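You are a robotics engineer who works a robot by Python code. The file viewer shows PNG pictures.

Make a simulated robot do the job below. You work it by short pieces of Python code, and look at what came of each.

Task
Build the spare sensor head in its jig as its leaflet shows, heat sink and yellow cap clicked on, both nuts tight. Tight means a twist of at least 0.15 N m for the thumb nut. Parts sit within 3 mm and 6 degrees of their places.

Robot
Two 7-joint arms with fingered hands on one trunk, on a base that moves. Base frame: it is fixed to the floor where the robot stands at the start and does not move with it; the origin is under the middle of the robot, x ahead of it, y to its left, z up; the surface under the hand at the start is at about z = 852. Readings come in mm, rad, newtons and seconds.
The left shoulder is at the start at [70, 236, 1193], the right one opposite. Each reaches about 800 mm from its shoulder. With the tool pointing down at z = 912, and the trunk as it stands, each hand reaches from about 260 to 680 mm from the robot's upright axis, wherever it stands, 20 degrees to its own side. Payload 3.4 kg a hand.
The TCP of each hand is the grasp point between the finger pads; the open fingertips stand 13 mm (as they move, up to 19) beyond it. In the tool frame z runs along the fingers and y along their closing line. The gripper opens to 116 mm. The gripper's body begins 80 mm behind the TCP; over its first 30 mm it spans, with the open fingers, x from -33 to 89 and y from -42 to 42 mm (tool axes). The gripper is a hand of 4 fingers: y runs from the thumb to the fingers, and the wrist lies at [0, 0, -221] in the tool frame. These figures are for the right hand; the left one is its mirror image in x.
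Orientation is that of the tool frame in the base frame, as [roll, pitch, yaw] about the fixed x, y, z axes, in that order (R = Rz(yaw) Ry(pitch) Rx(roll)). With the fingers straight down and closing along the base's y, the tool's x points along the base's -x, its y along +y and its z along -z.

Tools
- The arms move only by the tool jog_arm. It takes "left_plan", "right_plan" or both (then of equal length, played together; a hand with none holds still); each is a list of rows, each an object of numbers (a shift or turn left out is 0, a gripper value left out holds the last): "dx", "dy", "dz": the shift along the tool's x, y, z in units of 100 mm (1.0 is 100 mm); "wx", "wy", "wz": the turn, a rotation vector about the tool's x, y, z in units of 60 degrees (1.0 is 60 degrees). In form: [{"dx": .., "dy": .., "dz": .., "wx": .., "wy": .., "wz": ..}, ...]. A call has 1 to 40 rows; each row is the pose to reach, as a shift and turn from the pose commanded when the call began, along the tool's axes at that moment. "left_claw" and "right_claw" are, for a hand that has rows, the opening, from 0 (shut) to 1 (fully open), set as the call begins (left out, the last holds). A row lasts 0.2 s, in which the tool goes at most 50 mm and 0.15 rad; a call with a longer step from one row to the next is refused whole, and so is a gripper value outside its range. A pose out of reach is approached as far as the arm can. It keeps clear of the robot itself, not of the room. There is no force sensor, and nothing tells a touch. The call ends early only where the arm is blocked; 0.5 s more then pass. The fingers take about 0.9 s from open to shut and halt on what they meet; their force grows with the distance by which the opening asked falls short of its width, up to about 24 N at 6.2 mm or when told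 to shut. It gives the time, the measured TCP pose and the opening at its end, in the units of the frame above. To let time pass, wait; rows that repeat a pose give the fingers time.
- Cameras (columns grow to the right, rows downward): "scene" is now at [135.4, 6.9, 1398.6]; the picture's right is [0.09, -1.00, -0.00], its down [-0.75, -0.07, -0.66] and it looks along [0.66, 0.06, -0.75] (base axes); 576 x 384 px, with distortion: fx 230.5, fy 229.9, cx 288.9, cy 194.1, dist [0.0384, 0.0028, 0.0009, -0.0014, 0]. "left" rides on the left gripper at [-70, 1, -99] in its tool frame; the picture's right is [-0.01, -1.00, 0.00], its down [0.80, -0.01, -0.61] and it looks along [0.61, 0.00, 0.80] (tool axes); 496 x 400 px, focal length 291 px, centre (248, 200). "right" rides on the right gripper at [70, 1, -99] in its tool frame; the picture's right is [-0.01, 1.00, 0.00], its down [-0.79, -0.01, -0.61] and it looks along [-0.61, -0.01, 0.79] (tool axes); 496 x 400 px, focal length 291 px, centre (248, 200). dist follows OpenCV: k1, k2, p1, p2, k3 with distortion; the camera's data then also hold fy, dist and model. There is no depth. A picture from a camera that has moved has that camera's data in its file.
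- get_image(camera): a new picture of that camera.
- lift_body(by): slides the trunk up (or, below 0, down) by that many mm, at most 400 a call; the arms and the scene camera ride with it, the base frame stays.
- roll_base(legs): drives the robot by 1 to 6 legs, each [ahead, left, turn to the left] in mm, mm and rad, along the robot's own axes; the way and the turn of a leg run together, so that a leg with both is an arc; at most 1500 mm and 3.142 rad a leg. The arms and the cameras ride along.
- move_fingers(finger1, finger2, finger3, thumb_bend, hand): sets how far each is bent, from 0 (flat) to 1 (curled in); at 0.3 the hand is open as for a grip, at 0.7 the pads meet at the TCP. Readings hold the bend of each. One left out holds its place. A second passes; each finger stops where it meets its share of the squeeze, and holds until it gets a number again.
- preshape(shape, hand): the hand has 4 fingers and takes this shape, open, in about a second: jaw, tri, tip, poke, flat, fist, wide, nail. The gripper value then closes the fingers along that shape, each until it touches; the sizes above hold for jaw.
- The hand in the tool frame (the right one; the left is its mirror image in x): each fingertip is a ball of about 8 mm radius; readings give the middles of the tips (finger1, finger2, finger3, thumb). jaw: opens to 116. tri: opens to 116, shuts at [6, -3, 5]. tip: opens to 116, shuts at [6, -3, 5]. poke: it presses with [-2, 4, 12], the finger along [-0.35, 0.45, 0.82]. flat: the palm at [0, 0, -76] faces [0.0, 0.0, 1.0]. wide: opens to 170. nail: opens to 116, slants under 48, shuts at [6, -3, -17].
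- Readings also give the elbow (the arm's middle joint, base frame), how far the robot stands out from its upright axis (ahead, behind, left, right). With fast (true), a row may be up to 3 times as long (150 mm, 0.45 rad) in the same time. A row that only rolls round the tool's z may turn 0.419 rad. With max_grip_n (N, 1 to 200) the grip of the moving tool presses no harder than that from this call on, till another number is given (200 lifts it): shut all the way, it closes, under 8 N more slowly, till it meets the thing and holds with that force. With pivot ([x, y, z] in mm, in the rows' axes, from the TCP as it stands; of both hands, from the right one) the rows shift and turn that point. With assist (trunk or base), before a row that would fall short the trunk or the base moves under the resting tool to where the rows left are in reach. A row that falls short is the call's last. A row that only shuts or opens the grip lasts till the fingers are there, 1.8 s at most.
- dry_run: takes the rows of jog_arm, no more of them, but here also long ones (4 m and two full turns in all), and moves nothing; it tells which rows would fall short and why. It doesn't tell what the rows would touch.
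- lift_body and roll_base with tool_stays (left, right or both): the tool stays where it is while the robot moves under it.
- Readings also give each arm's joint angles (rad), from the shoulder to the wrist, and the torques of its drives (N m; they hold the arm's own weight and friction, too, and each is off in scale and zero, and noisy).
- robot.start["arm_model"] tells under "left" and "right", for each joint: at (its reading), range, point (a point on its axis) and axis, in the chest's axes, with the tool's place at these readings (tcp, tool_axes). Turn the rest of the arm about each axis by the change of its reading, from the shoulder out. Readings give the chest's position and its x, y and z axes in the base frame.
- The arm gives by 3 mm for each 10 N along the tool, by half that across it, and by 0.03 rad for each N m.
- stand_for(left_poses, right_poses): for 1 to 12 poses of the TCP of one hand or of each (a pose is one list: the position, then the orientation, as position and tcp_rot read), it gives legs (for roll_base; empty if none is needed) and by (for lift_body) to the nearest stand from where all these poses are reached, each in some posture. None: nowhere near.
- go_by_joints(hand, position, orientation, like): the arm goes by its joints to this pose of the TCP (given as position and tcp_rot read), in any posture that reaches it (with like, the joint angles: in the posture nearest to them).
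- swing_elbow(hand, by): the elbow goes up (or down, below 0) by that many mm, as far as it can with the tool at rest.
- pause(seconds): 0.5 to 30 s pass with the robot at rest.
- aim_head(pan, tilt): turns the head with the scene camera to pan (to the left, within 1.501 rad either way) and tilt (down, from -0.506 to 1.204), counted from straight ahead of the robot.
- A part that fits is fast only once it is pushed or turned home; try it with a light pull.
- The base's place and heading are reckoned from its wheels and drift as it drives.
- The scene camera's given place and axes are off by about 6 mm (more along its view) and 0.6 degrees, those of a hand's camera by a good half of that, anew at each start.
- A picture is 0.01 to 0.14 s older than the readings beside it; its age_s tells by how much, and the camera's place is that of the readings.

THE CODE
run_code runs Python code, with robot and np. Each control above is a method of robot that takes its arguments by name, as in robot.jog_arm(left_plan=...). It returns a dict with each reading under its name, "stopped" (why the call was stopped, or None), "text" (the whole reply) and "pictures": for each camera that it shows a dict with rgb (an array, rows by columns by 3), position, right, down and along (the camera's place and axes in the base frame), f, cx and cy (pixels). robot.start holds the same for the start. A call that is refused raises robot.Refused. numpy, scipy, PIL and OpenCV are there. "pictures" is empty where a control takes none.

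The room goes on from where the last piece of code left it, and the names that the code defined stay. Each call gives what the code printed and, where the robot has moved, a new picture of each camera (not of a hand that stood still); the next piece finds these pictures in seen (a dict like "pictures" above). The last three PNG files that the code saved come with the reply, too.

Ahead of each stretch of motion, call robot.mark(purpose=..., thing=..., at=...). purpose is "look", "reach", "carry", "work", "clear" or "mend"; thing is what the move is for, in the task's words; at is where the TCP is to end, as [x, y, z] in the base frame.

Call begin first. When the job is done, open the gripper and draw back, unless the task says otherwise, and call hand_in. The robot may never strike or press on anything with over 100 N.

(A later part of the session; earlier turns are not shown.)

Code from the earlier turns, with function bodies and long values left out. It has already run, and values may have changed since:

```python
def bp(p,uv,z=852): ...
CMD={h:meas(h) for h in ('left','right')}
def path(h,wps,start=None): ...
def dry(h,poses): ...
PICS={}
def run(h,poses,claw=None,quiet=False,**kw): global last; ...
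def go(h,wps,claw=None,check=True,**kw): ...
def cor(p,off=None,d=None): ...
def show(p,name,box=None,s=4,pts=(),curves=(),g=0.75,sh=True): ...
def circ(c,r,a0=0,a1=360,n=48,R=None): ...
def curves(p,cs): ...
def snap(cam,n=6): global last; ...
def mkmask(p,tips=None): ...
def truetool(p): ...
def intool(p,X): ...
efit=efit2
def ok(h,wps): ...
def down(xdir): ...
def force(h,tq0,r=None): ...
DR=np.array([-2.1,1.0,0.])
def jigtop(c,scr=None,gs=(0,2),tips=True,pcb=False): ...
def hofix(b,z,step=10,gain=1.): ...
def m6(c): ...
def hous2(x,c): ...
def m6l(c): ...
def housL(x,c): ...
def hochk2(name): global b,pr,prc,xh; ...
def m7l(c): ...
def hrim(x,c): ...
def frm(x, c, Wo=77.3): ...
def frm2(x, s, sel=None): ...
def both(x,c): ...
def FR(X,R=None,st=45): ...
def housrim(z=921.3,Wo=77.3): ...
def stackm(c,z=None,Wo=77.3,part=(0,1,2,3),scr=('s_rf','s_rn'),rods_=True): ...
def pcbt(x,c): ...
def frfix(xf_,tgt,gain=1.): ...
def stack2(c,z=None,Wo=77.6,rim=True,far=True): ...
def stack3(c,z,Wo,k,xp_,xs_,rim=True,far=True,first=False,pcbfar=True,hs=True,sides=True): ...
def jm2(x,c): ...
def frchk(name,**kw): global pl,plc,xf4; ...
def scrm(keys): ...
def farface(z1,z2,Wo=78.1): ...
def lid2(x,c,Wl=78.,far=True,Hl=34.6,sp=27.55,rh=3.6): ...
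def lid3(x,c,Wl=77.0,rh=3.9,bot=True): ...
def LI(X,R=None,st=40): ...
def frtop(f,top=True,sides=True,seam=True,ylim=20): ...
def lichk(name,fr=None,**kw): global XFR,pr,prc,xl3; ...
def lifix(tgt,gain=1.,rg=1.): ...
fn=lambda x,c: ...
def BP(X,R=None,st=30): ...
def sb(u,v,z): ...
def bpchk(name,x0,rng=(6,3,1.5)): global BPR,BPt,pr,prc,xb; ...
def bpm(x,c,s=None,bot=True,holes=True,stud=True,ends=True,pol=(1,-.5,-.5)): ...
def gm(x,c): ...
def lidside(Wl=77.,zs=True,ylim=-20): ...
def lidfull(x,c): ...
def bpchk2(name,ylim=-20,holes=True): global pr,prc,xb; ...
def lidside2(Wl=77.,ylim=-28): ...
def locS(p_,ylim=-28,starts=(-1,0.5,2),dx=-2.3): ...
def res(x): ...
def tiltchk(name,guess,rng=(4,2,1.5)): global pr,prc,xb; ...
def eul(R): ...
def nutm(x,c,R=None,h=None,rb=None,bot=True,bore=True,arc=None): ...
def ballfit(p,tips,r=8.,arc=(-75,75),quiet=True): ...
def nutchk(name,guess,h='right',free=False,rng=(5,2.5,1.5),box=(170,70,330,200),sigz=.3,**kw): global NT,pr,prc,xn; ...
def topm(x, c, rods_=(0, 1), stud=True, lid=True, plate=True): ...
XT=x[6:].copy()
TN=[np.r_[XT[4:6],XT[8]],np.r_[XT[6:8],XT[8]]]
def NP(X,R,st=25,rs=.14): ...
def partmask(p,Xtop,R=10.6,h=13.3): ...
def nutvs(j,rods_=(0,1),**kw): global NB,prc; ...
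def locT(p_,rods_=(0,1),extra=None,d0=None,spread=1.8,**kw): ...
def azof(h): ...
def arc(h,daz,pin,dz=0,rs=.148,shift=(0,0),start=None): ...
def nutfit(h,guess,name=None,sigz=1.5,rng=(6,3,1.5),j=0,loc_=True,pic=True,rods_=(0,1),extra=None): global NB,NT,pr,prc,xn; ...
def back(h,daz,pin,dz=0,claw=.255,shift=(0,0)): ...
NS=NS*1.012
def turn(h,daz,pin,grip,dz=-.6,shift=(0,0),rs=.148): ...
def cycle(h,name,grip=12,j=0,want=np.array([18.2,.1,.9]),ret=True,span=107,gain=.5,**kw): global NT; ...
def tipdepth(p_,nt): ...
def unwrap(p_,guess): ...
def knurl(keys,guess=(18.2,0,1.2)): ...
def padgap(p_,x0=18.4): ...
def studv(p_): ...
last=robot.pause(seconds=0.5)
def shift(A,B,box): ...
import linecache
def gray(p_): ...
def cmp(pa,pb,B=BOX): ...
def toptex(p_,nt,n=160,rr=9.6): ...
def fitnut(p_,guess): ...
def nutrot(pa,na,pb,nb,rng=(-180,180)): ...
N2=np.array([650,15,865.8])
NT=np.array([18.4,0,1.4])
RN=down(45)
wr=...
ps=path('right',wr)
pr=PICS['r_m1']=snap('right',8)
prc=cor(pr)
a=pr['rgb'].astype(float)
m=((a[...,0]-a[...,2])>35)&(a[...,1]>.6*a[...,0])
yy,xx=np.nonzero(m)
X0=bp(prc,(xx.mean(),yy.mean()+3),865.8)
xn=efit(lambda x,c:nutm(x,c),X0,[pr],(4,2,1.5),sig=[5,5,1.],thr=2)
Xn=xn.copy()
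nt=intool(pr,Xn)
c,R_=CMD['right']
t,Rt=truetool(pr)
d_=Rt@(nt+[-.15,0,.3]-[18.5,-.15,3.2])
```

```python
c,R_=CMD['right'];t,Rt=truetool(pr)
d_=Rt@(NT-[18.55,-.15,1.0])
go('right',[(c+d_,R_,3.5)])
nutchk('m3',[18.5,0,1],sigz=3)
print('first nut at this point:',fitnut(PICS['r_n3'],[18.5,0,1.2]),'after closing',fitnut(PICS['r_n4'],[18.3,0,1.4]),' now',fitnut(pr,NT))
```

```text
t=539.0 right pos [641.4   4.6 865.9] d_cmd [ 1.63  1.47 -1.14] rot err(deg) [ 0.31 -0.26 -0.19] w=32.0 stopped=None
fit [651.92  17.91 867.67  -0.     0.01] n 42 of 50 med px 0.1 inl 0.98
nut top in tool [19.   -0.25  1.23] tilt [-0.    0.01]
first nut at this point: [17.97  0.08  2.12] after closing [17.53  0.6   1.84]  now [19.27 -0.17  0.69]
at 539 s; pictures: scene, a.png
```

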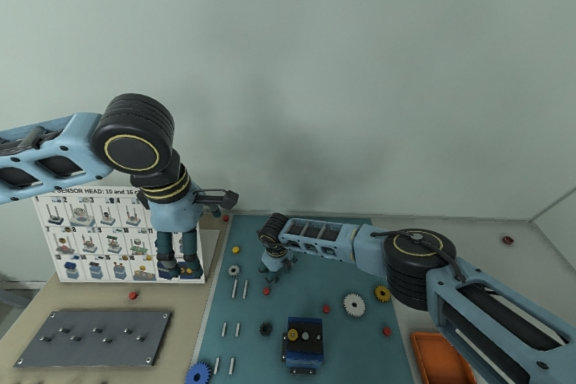

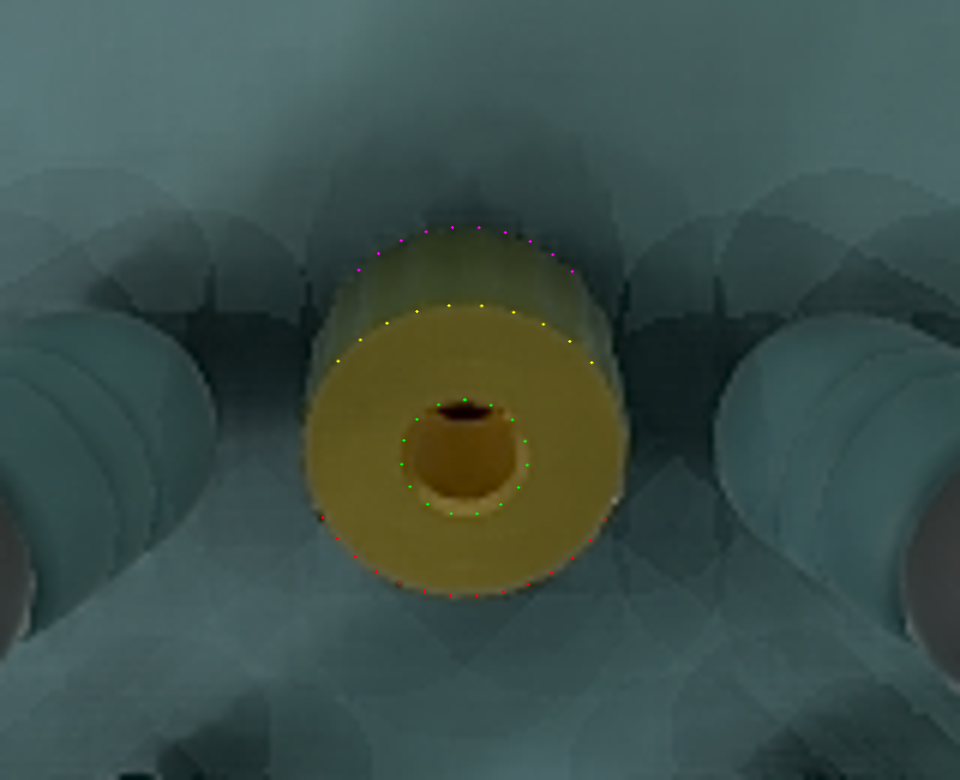

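```python
c,R_=CMD['right'];tg=c+R_@np.array([.55,0,0])
run('right',[(tg,R_)]*5,claw=0.08,max_grip_n=7);print(last['right_fingertips'])
nutchk('m4',[18.5,0,1.2],free=True,sigz=2)
if abs(NT[0]-18.4)<1.2 and NT[2]<2.6:
    robot.mark(purpose='carry',thing='thumb nut',at=[461,-116,1012])
    c,R_=CMD['right']
    go('right',[(c+[0,0,8],R_,4),(c+[-6,-4,24],R_,9)])
    nutchk('m5',NT,free=True,sigz=2);print(last['right_fingertips'])
```

```text
t=540.5 right pos [641.9   4.5 865.6] d_cmd [ 1.74  0.98 -1.44] rot err(deg) [ 0.31 -0.26 -0.19] w=15.4 stopped=None
[[19.2, 17.5, 3.4], [-19.2, 6.2, 0.9], [-18.8, -7.8, 1.2], [19.8, -15.0, 3.6]]
fit [653.11  16.99 867.42   0.41   0.7 ] n 43 of 50 med px 0.09 inl 0.93
nut top in tool [19.01  0.9   1.2 ] tilt [0.41 0.7 ]
t=541.8 right pos [636.8  -0.5 891.7] d_cmd [ 2.64 -0.02  0.66] rot err(deg) [ 0.22 -0.35 -0.2 ] w=15.4 stopped=None
fit [647.36  13.29 890.66  -0.1    0.16] n 44 of 50 med px 0.11 inl 0.82
nut top in tool [18.97  0.69  1.31] tilt [-0.1   0.16]
[[19.2, 17.5, 3.4], [-19.2, 6.2, 0.9], [-18.8, -7.8, 1.2], [19.8, -15.0, 3.6]]
at 542 s; pictures: scene, right, a.png
```

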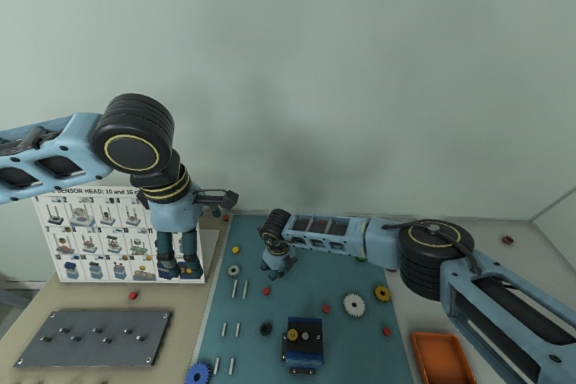

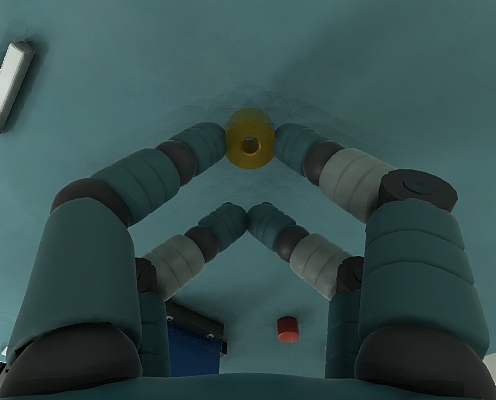

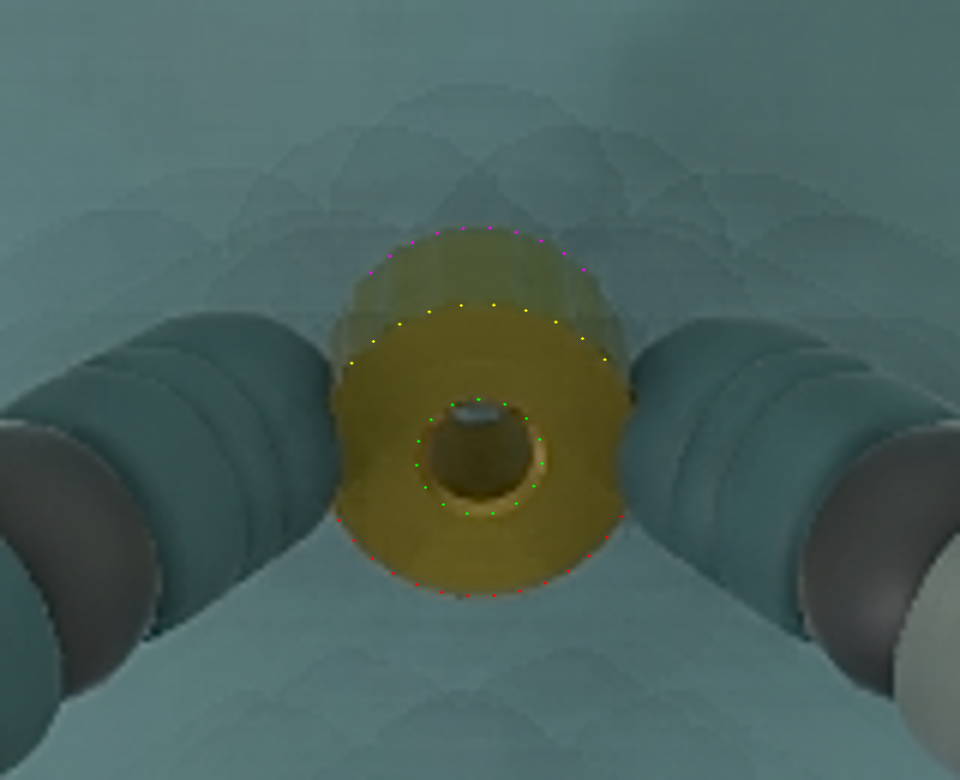

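```python
RS=down(143);n0=NT.copy()
wr=[NP([575,-50,905],down(85),24),NP([525,-95,985],down(120),24),NP([490,-104,1026],down(137),24),NP([TN[1][0]+10,TN[1][1],1026],RS,24),NP([*TN[1][:2],1021],RS,8)]
print(len(path('right',wr)),ok('right',wr),ok('right',wr+[NP([*TN[1][:2],999],RS,8)]))
go('right',wr)
print(last['right_joint angles'],last['right_elbow'])
nutchk('m6',NT,free=True,sigz=.5,bore=False)
def nut0(c):
    c0=np.r_[TN[0][:2]+[.55,-.25],XT[2]+NS[1]];v=c['position']-c0;a=np.degrees(np.arctan2(v[1],v[0]))
    return [(circ(c0,NS[0],a+100,a+260,14),(1,.3,-1.3))]
nutvs(1,(1,))
```

```text
17 OK OK
t=545.7 right pos [ 460.7 -120.8 1019.8] d_cmd [ 0.84 -2.99 -1.01] rot err(deg) [ 0.67 -0.22  0.01] w=15.4 stopped=None
[1.548, 0.494, -2.009, 2.337, -1.918, 1.258, -2.161] [525.3, -403.6, 1346.1]
fit [ 444.65 -106.37 1020.4     0.25   -0.46] n 34 of 34 med px 0.07 inl 0.94
nut top in tool [19.    0.79  1.35] tilt [ 0.25 -0.46]
inliers [44, 44, 44, 21, 44] [-2.31 -0.69  2.04] [-0.03  0.03  1.12]
nut bottom vs tip [-0.98 -1.39  9.28] tool tilt [ 0.01  0.01 -1.  ]
at 546 s; pictures: scene, right, a.png, b.png
```

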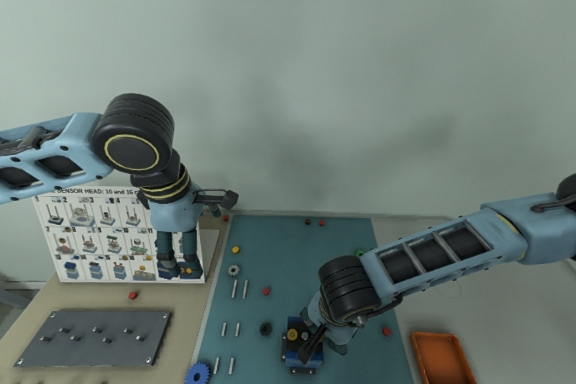

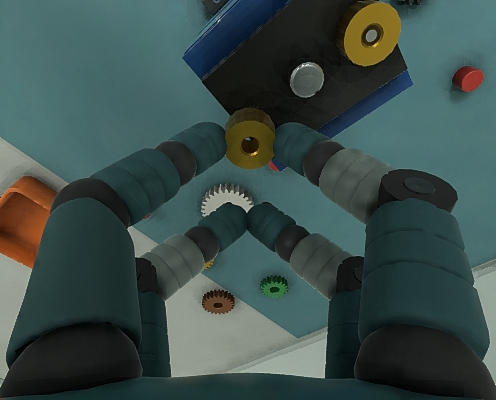

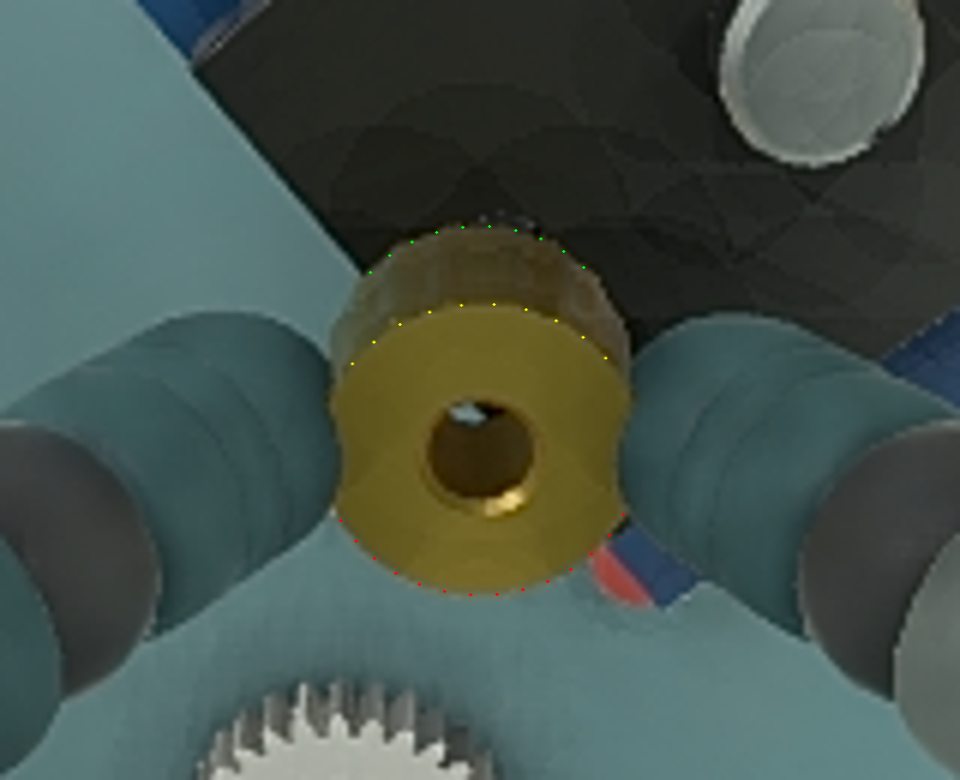

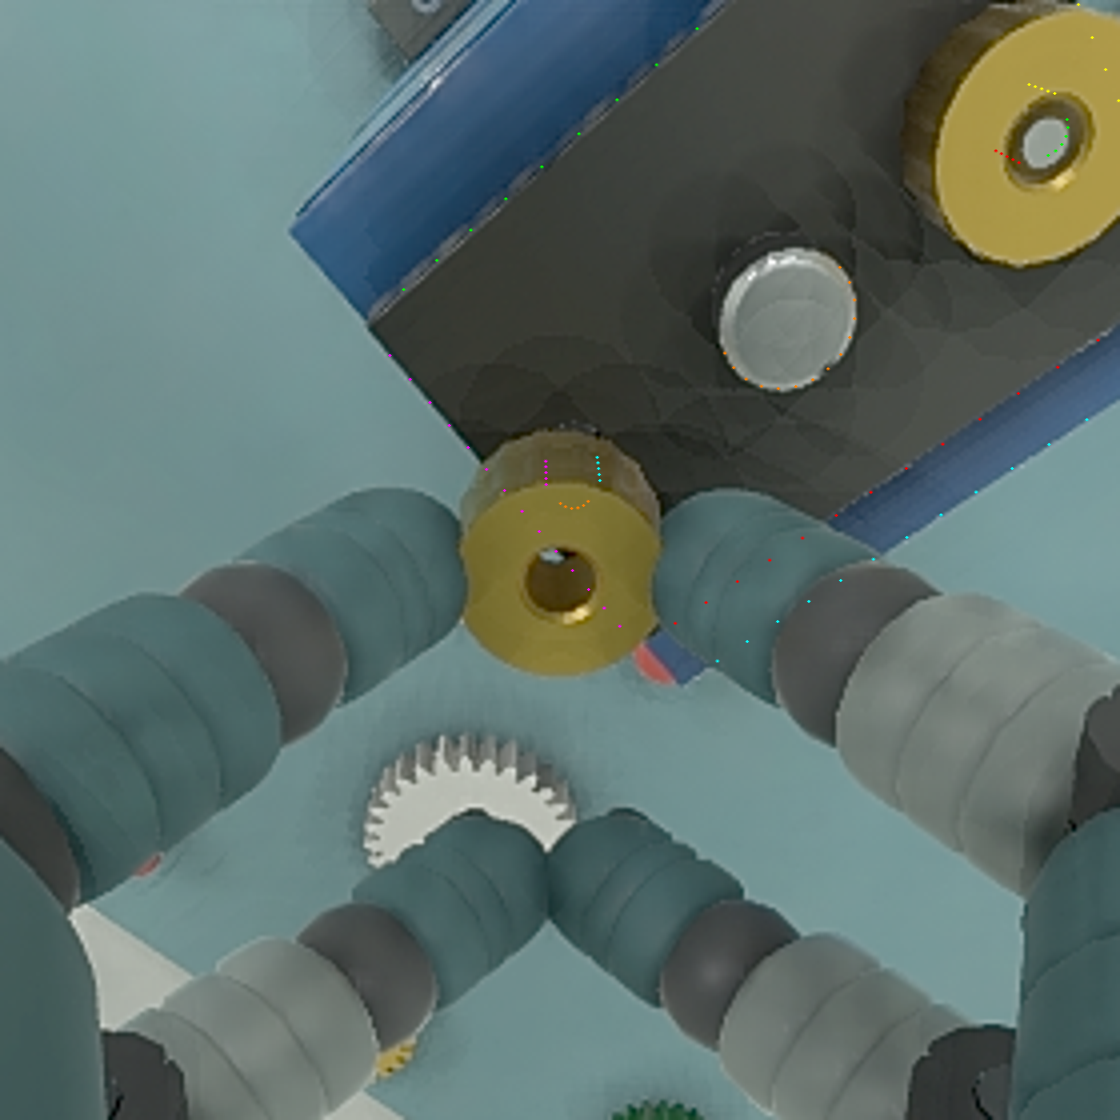

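```python
c,R_=CMD['right'];e_=NB-TN[1]
go('right',[(c+[-e_[0],-e_[1],-4],R_,4.5),(c+[-e_[0],-e_[1],-(e_[2]-1.5)],R_,4.5)])
nutchk('m7',NT,free=True,sigz=.1,bore=False);nutvs(1,(1,))
```

```text
t=546.6 right pos [ 461.9 -117.7 1012.1] d_cmd [ 1.06 -1.28 -0.93] rot err(deg) [ 0.74 -0.13  0.01] w=15.4 stopped=None
fit [ 444.7  -104.41 1010.77    0.1    -0.34] n 34 of 34 med px 0.07 inl 0.97
nut top in tool [19.    0.82  1.33] tilt [ 0.1  -0.34]
inliers [43, 43, 43, 20, 43] [-1.67 -0.64  3.17] [-0.02  0.08  1.07]
nut bottom vs tip [-0.42  0.54  0.74] tool tilt [ 0.    0.01 -1.  ]
at 547 s; pictures: scene, right, a.png, b.png
```

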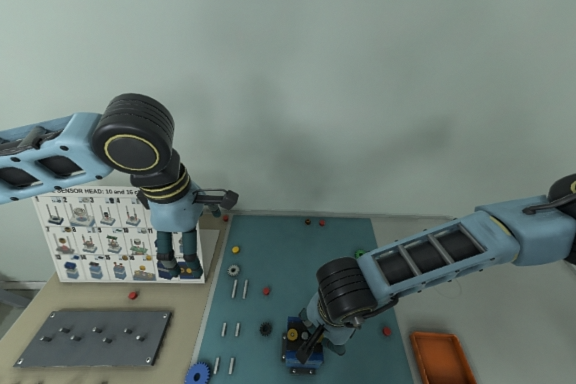

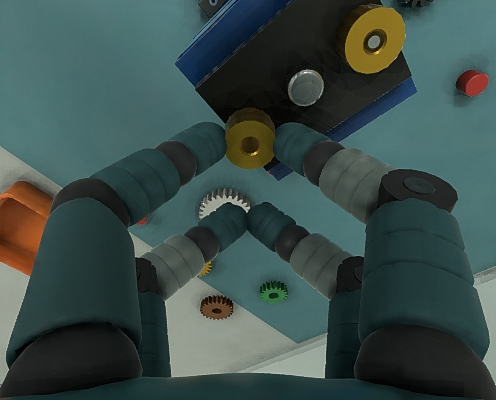

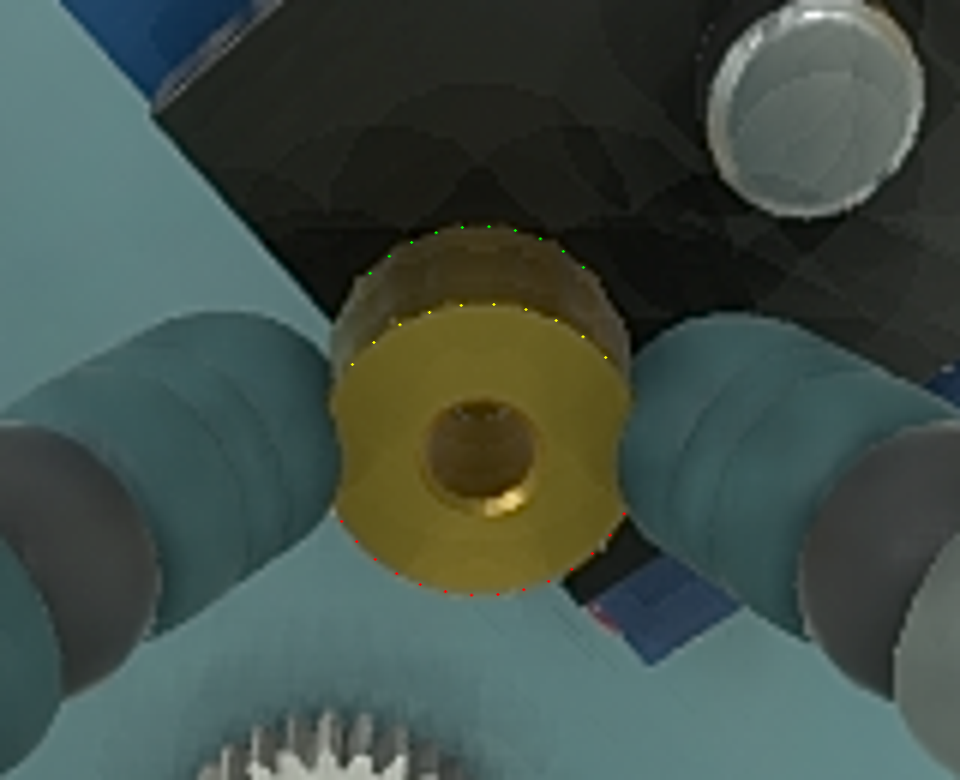

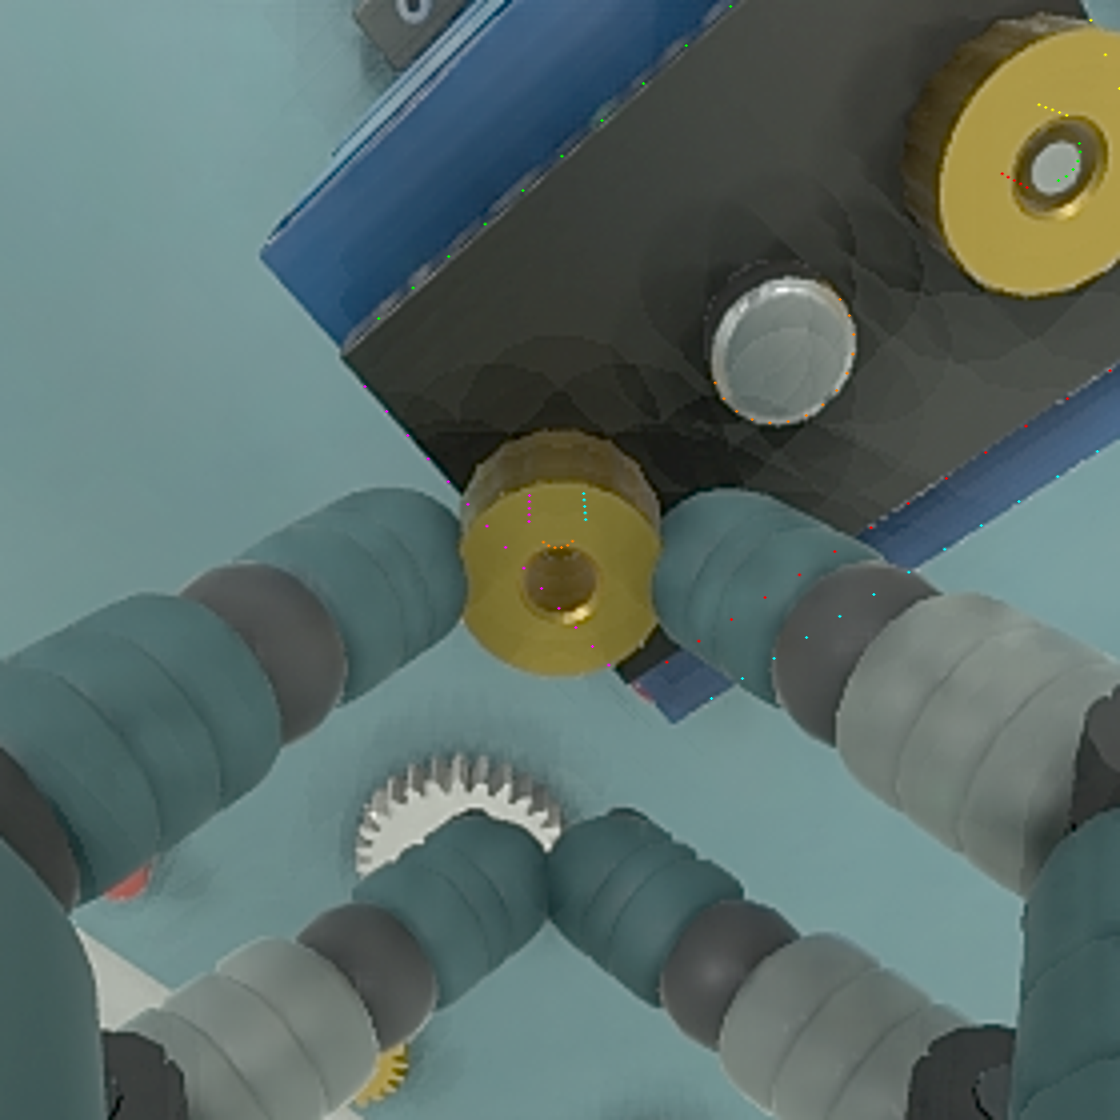

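```python
c,R_=CMD['right'];e_=NB-TN[1];tq0=np.array(last['right_joint torques'])
go('right',[(c+[-e_[0]*.7,-e_[1]*.5,-e_[2]-4],R_,1.6)],check=False)
force('right',tq0)
nutchk('m8',NT,free=True,sigz=1.,bore=False);nutvs(1,(1,))
```

```text
t=547.5 right pos [ 462.3 -117.3 1006.9] d_cmd [ 1.17 -0.61 -1.4 ] rot err(deg) [ 0.78 -0.16 -0.22] w=15.4 stopped=None
force by the hand [-0.6  0.2  1. ] res [ 0.01  0.06  0.01 -0.01  0.02 -0.02 -0.07]
fit [ 445.64 -103.62 1008.06   -1.9    -2.84] n 34 of 34 med px 0.06 inl 1.0
nut top in tool [19.19  0.79  1.08] tilt [-1.9  -2.84]
inliers [42, 40, 42, 25, 42] [-2.25 -1.36  1.87] [-0.06  0.06  1.13]
nut bottom vs tip [ 0.57  0.14 -3.22] tool tilt [ 0.    0.01 -1.  ]
at 547 s; pictures: scene, right, a.png, b.png
```

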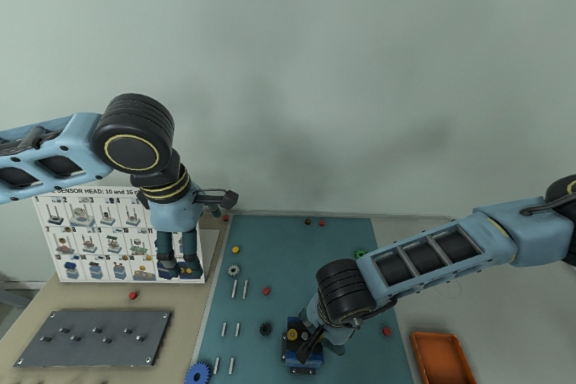

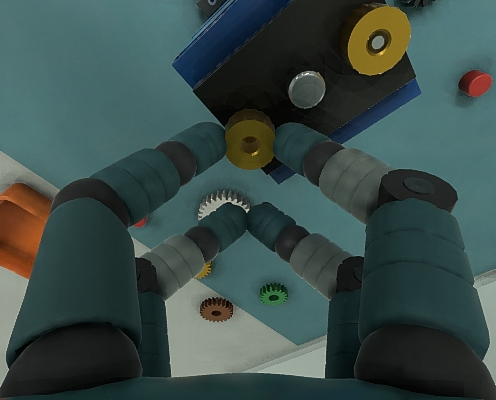

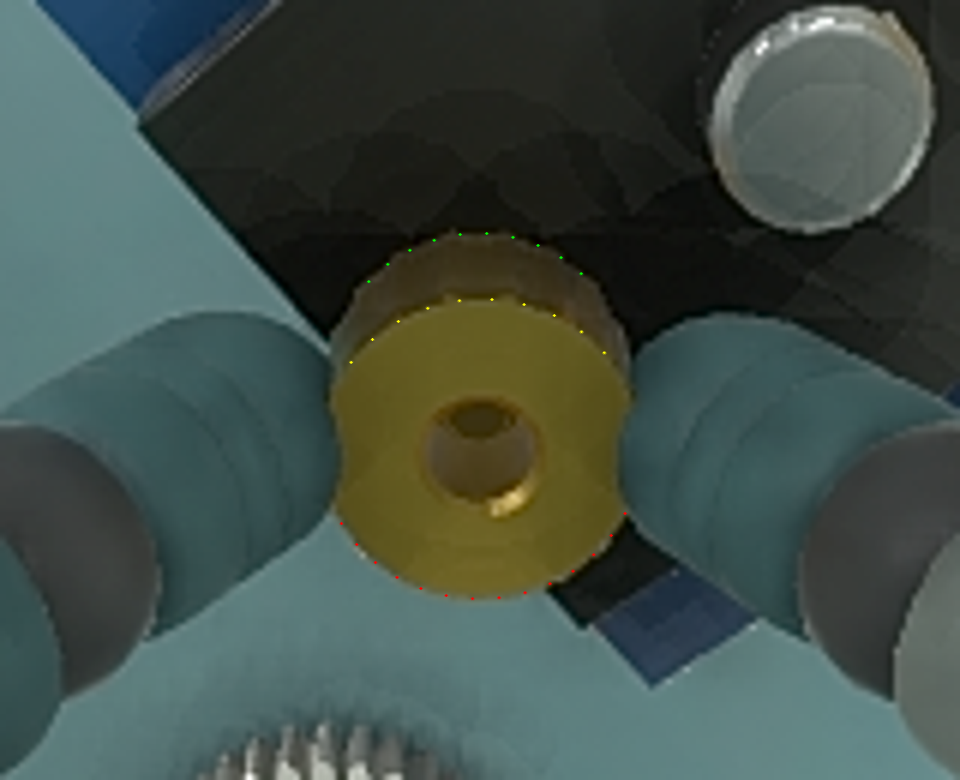

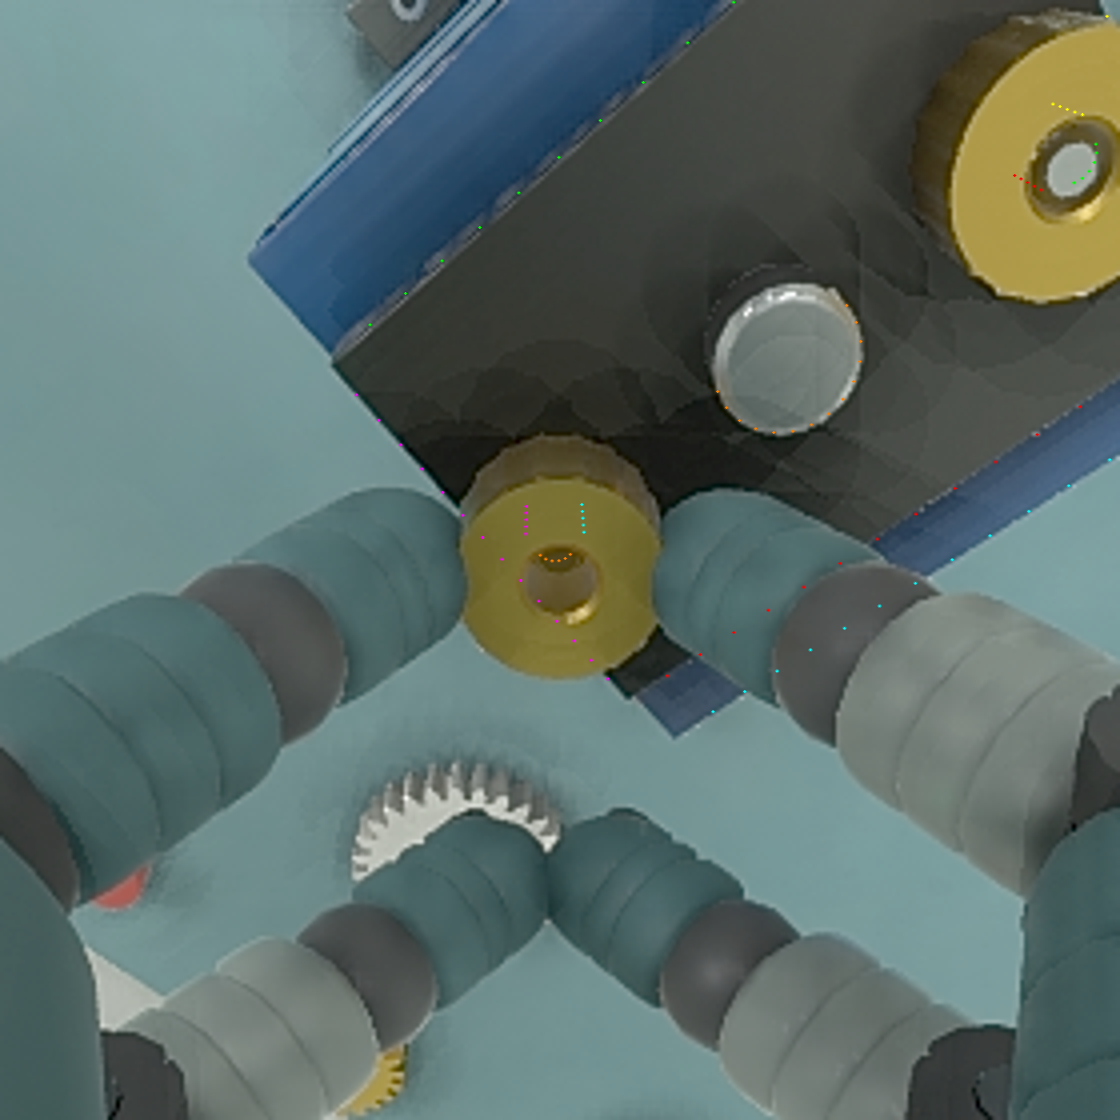

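```python
robot.mark(purpose='work',thing='thumb nut',at=[461,-117,1001])
c,R_=CMD['right']
go('right',[(c+[.55,-.45,-1.6],R_,1.8),(c+[.55,-.5,-5.2],R_,1.8)],check=False)
force('right',tq0)
nutchk('m9',NT,free=True,sigz=1.5,bore=False);nutvs(1,(1,));print('tip depth',tipdepth(pr,NT),'first nut here',[tipdepth(PICS[k],[17.7,.3,1.4]) for k in('r_n11','r_n12','r_n13')])
```

```text
t=548.5 right pos [ 462.9 -118.8 1002.9] d_cmd [ 1.22 -1.61 -0.2 ] rot err(deg) [ 0.67 -0.22 -0.05] w=15.4 stopped=None
force by the hand [ 0.  -0.6 -1.1] res [-0.08  0.36 -0.05  0.31 -0.12 -0.05 -0.11]
fit [ 446.3  -106.08 1002.76   -0.33   -0.29] n 34 of 34 med px 0.07 inl 0.97
nut top in tool [19.08  0.63  0.68] tilt [-0.33 -0.29]
inliers [40, 40, 40, 26, 40] [-2.17  0.45  3.12] [-0.1  -0.02  1.17]
nut bottom vs tip [ 0.9  -0.2  -7.21] tool tilt [ 0.    0.01 -1.  ]
tip depth 4.227986769620892 first nut here [np.float64(4.406561855282623), np.float64(4.024927456694624), np.float64(4.022853721489776)]
at 548 s; pictures: scene, right, a.png, b.png
```

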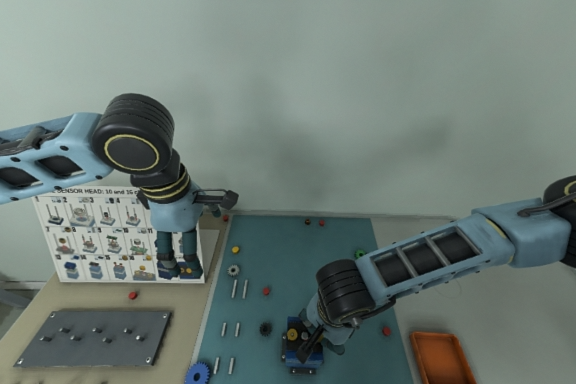

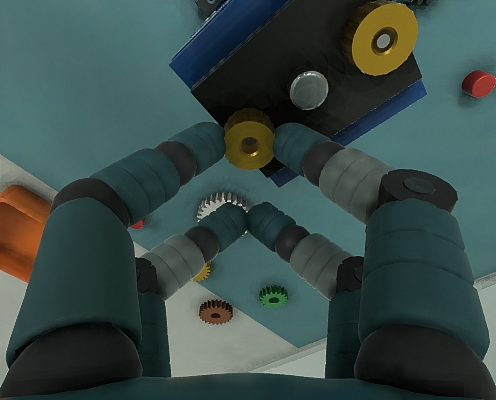

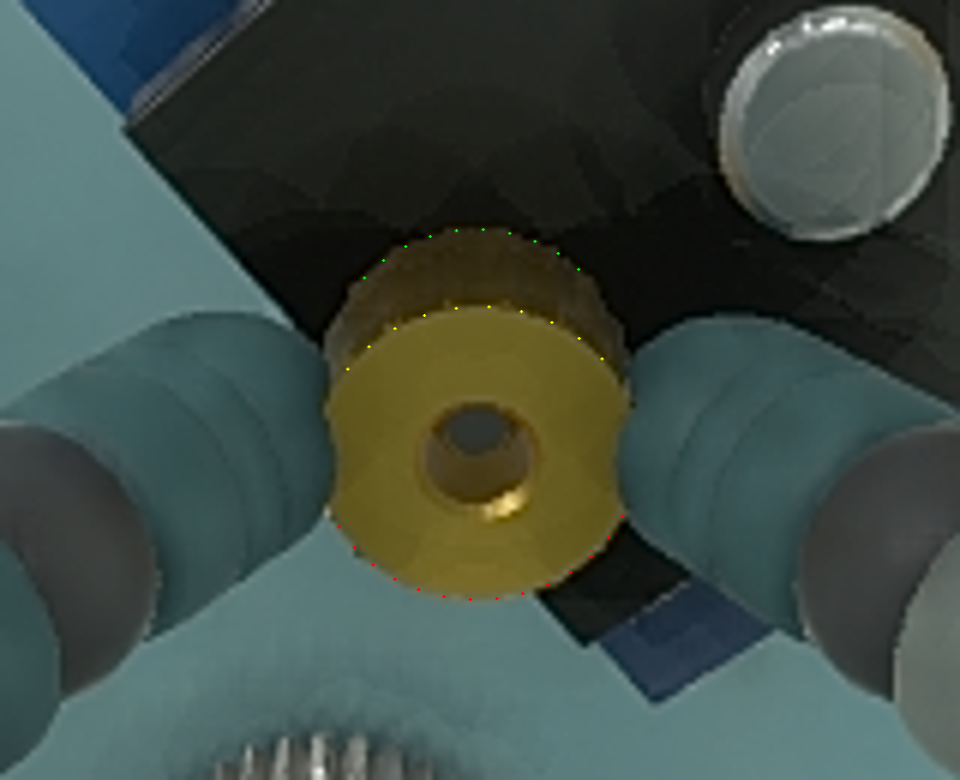

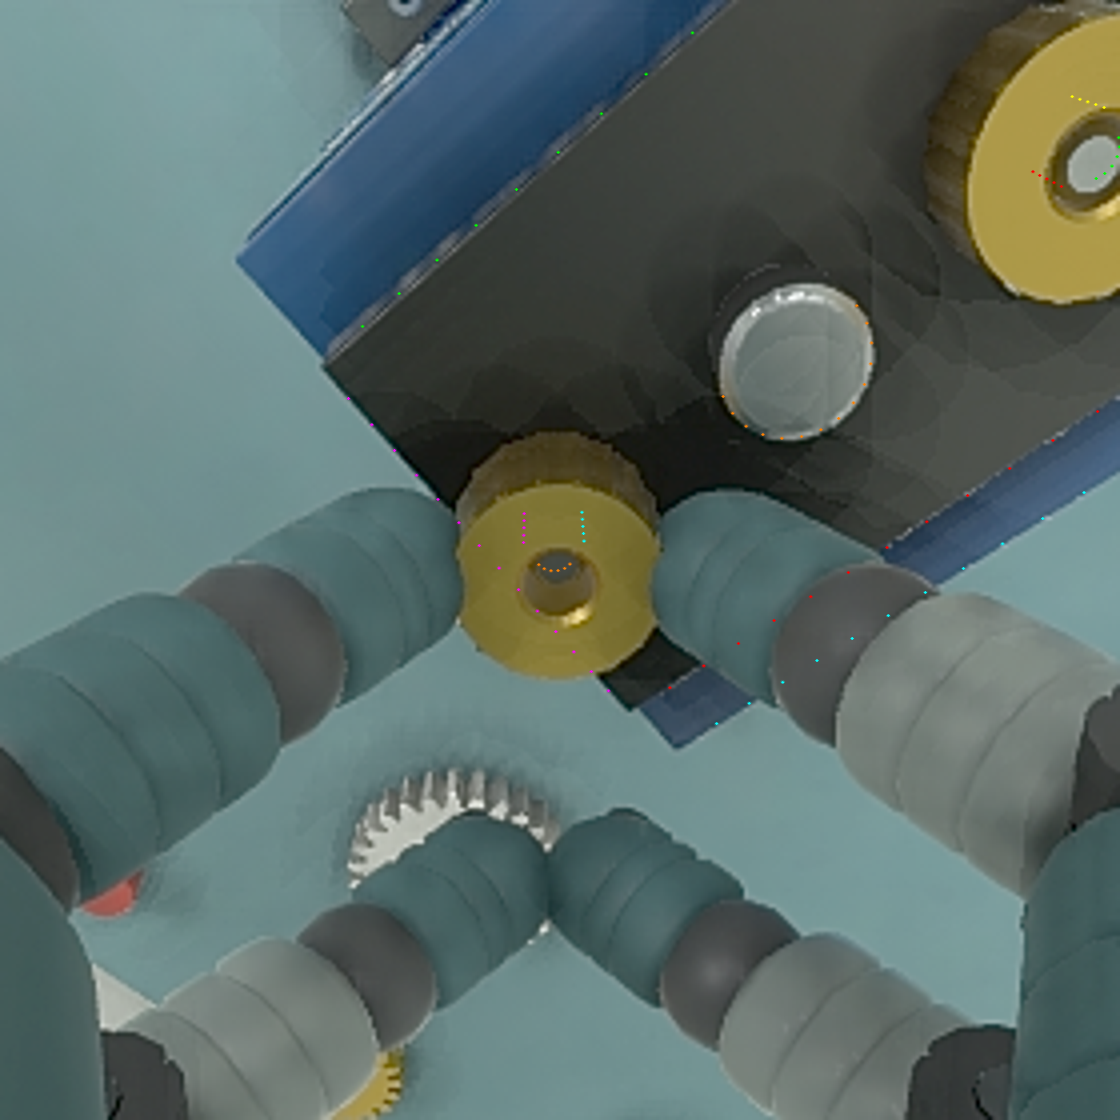

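```python
TN[1]=TN[1]+[.75,-.1,0]
ps=arc('right',-105,[19.05,.6,4.6],dz=-1.2)
print(dry('right',ps).split('\n')[0])
run('right',ps);force('right',tq0);print(last['right_joint torques'],last['right_fingertips'])
nutfit('right',NT,'m10',j=1,rods_=(1,));print('tip depth',tipdepth(pr,NT))
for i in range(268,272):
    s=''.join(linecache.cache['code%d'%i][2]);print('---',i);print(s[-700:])
```

```text
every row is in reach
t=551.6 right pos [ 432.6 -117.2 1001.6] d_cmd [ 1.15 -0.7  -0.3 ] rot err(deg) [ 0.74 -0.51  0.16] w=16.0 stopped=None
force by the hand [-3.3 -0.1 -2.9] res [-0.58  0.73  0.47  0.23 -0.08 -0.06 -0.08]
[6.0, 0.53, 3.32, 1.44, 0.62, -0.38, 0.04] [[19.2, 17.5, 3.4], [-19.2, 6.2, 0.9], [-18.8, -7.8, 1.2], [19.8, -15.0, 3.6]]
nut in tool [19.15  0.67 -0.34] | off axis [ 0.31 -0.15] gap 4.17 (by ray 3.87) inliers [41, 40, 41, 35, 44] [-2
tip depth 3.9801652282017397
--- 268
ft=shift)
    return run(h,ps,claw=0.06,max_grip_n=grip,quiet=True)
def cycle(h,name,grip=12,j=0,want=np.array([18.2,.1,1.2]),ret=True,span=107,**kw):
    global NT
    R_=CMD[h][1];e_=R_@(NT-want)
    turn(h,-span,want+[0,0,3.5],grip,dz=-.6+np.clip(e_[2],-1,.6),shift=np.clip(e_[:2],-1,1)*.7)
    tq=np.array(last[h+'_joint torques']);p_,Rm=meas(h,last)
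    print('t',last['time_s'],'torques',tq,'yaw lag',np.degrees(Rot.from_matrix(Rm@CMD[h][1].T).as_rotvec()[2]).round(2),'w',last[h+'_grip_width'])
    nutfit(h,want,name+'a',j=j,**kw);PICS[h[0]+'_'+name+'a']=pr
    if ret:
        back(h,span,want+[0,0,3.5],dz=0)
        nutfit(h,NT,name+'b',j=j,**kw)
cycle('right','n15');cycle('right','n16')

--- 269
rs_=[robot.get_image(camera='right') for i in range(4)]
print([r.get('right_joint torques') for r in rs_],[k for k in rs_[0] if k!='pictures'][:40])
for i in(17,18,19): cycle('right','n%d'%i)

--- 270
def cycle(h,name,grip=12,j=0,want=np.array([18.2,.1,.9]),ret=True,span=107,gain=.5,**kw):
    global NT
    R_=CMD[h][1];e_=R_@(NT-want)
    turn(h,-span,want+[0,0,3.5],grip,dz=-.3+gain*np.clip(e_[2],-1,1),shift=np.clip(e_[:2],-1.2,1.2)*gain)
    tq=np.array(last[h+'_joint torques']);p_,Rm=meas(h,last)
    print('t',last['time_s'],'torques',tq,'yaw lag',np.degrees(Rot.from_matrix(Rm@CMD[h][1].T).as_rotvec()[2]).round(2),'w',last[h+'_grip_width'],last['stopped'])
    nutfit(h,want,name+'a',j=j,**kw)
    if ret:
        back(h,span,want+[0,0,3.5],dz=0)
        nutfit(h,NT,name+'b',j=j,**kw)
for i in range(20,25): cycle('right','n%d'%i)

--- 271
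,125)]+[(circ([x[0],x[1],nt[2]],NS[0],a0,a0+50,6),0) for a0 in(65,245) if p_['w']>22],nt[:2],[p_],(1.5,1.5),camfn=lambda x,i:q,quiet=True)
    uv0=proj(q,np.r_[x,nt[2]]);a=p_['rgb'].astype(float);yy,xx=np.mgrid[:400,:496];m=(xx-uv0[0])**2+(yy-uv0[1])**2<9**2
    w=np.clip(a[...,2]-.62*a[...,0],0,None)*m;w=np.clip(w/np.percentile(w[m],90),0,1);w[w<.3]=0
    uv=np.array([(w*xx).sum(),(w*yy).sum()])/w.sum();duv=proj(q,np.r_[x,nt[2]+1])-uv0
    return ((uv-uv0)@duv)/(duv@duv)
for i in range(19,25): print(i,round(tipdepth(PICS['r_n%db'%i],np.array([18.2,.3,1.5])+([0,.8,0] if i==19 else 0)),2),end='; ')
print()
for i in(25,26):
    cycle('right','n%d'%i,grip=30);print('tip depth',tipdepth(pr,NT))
at 552 s; pictures: scene, right, a.png
```

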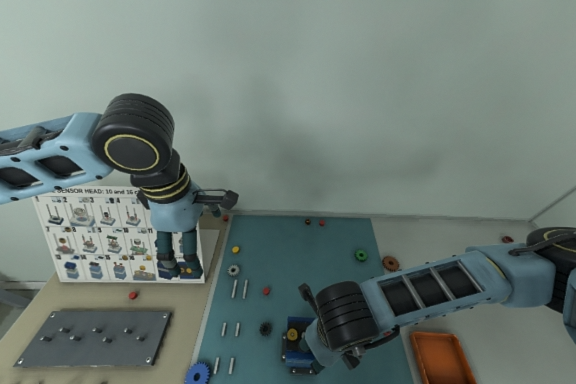

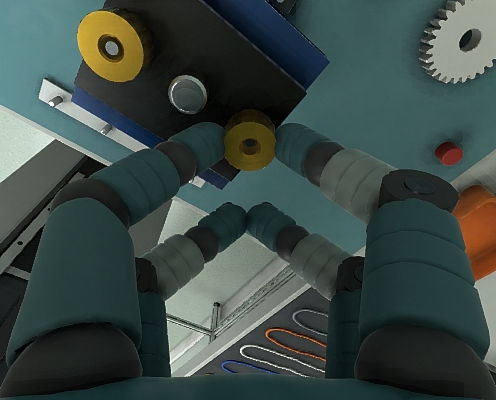

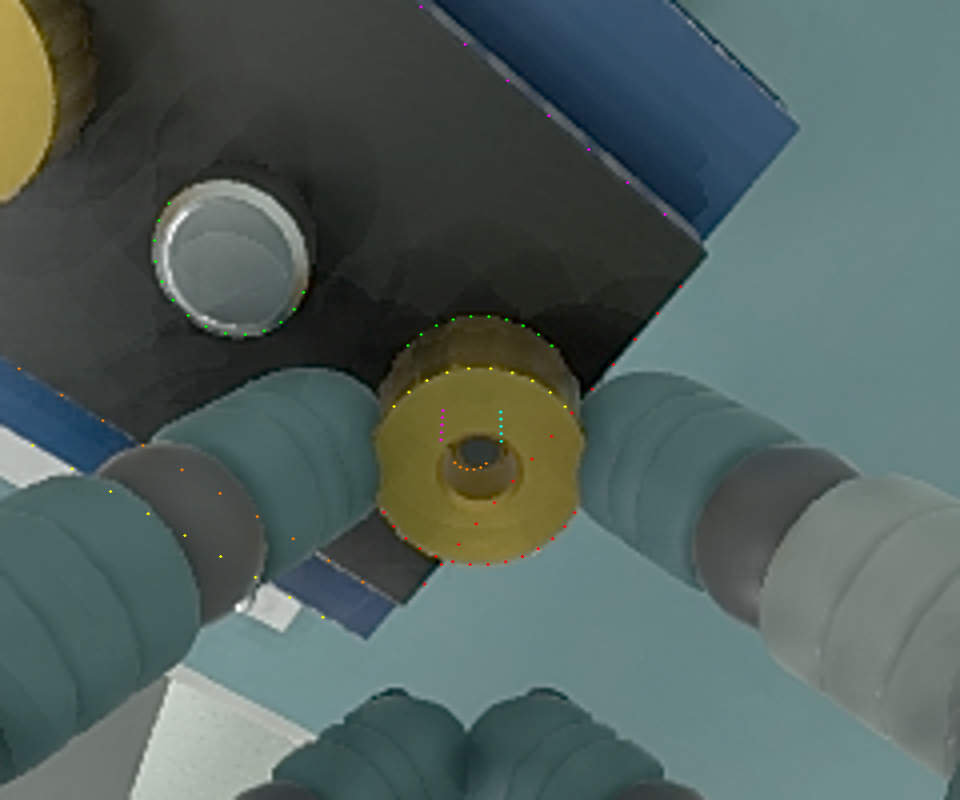

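```python
print('first nut',[round(float(tipdepth(PICS['r_n%db'%i],fitnut(PICS['r_n%db'%i],[18.2,.2,1.2]))),2) for i in range(15,29)])
c,R_=CMD['right']
back('right',105,[19.05,.6,4.6],dz=1.0)
nutfit('right',[19,.5,1],'m10b',j=1,rods_=(1,));print('tip depth',tipdepth(pr,NT))
WW=np.array([18.5,.2,.9])
for i in(11,12):
    cycle('right','m%d'%i,j=1,rods_=(1,),span=105,want=WW);print('tip depth',tipdepth(pr,NT))
```

```text
first nut [4.05, 3.7, 3.33, 3.31, 2.96, 2.56, 2.36, 2.14, 1.97, 1.65, 1.33, 0.98, 0.85, 0.77]
nut in tool [19.15  0.96 -0.85] | off axis [-0.03  0.02] gap 4.43 (by ray 4.36) inliers [38, 38, 38, 21, 38] [-2
tip depth 4.103688197547984
t 558.4 torques [ 8.08  0.15  4.75  1.46 -0.22  0.43  0.12] yaw lag 0.22 w 15.7 None
nut in tool [19.03  0.41 -0.45] | off axis [ 0.31 -0.2 ] gap 3.88 (by ray 3.65) inliers [41, 41, 40, 23, 41] [-2
nut in tool [18.61  0.62 -1.34] | off axis [0.04 0.03] gap 4.11 (by ray 4.15) inliers [39, 39, 39, 38, 39] [-2
tip depth 3.8661046264995966
t 565.3 torques [ 7.58 -0.11  4.61  2.16 -0.01  0.22  0.08] yaw lag -0.07 w 14.5 None
nut in tool [18.65  0.69 -0.47] | off axis [ 0.32 -0.19] gap 3.51 (by ray 3.24) inliers [43, 43, 43, 43, 24] [-1
nut in tool [19.36  0.35  0.75] | off axis [0.01 0.03] gap 3.81 (by ray 3.79) inliers [38, 38, 38, 24, 38] [-2
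tip depth 3.697364297721706
at 568 s; pictures: scene, right, a.png
```

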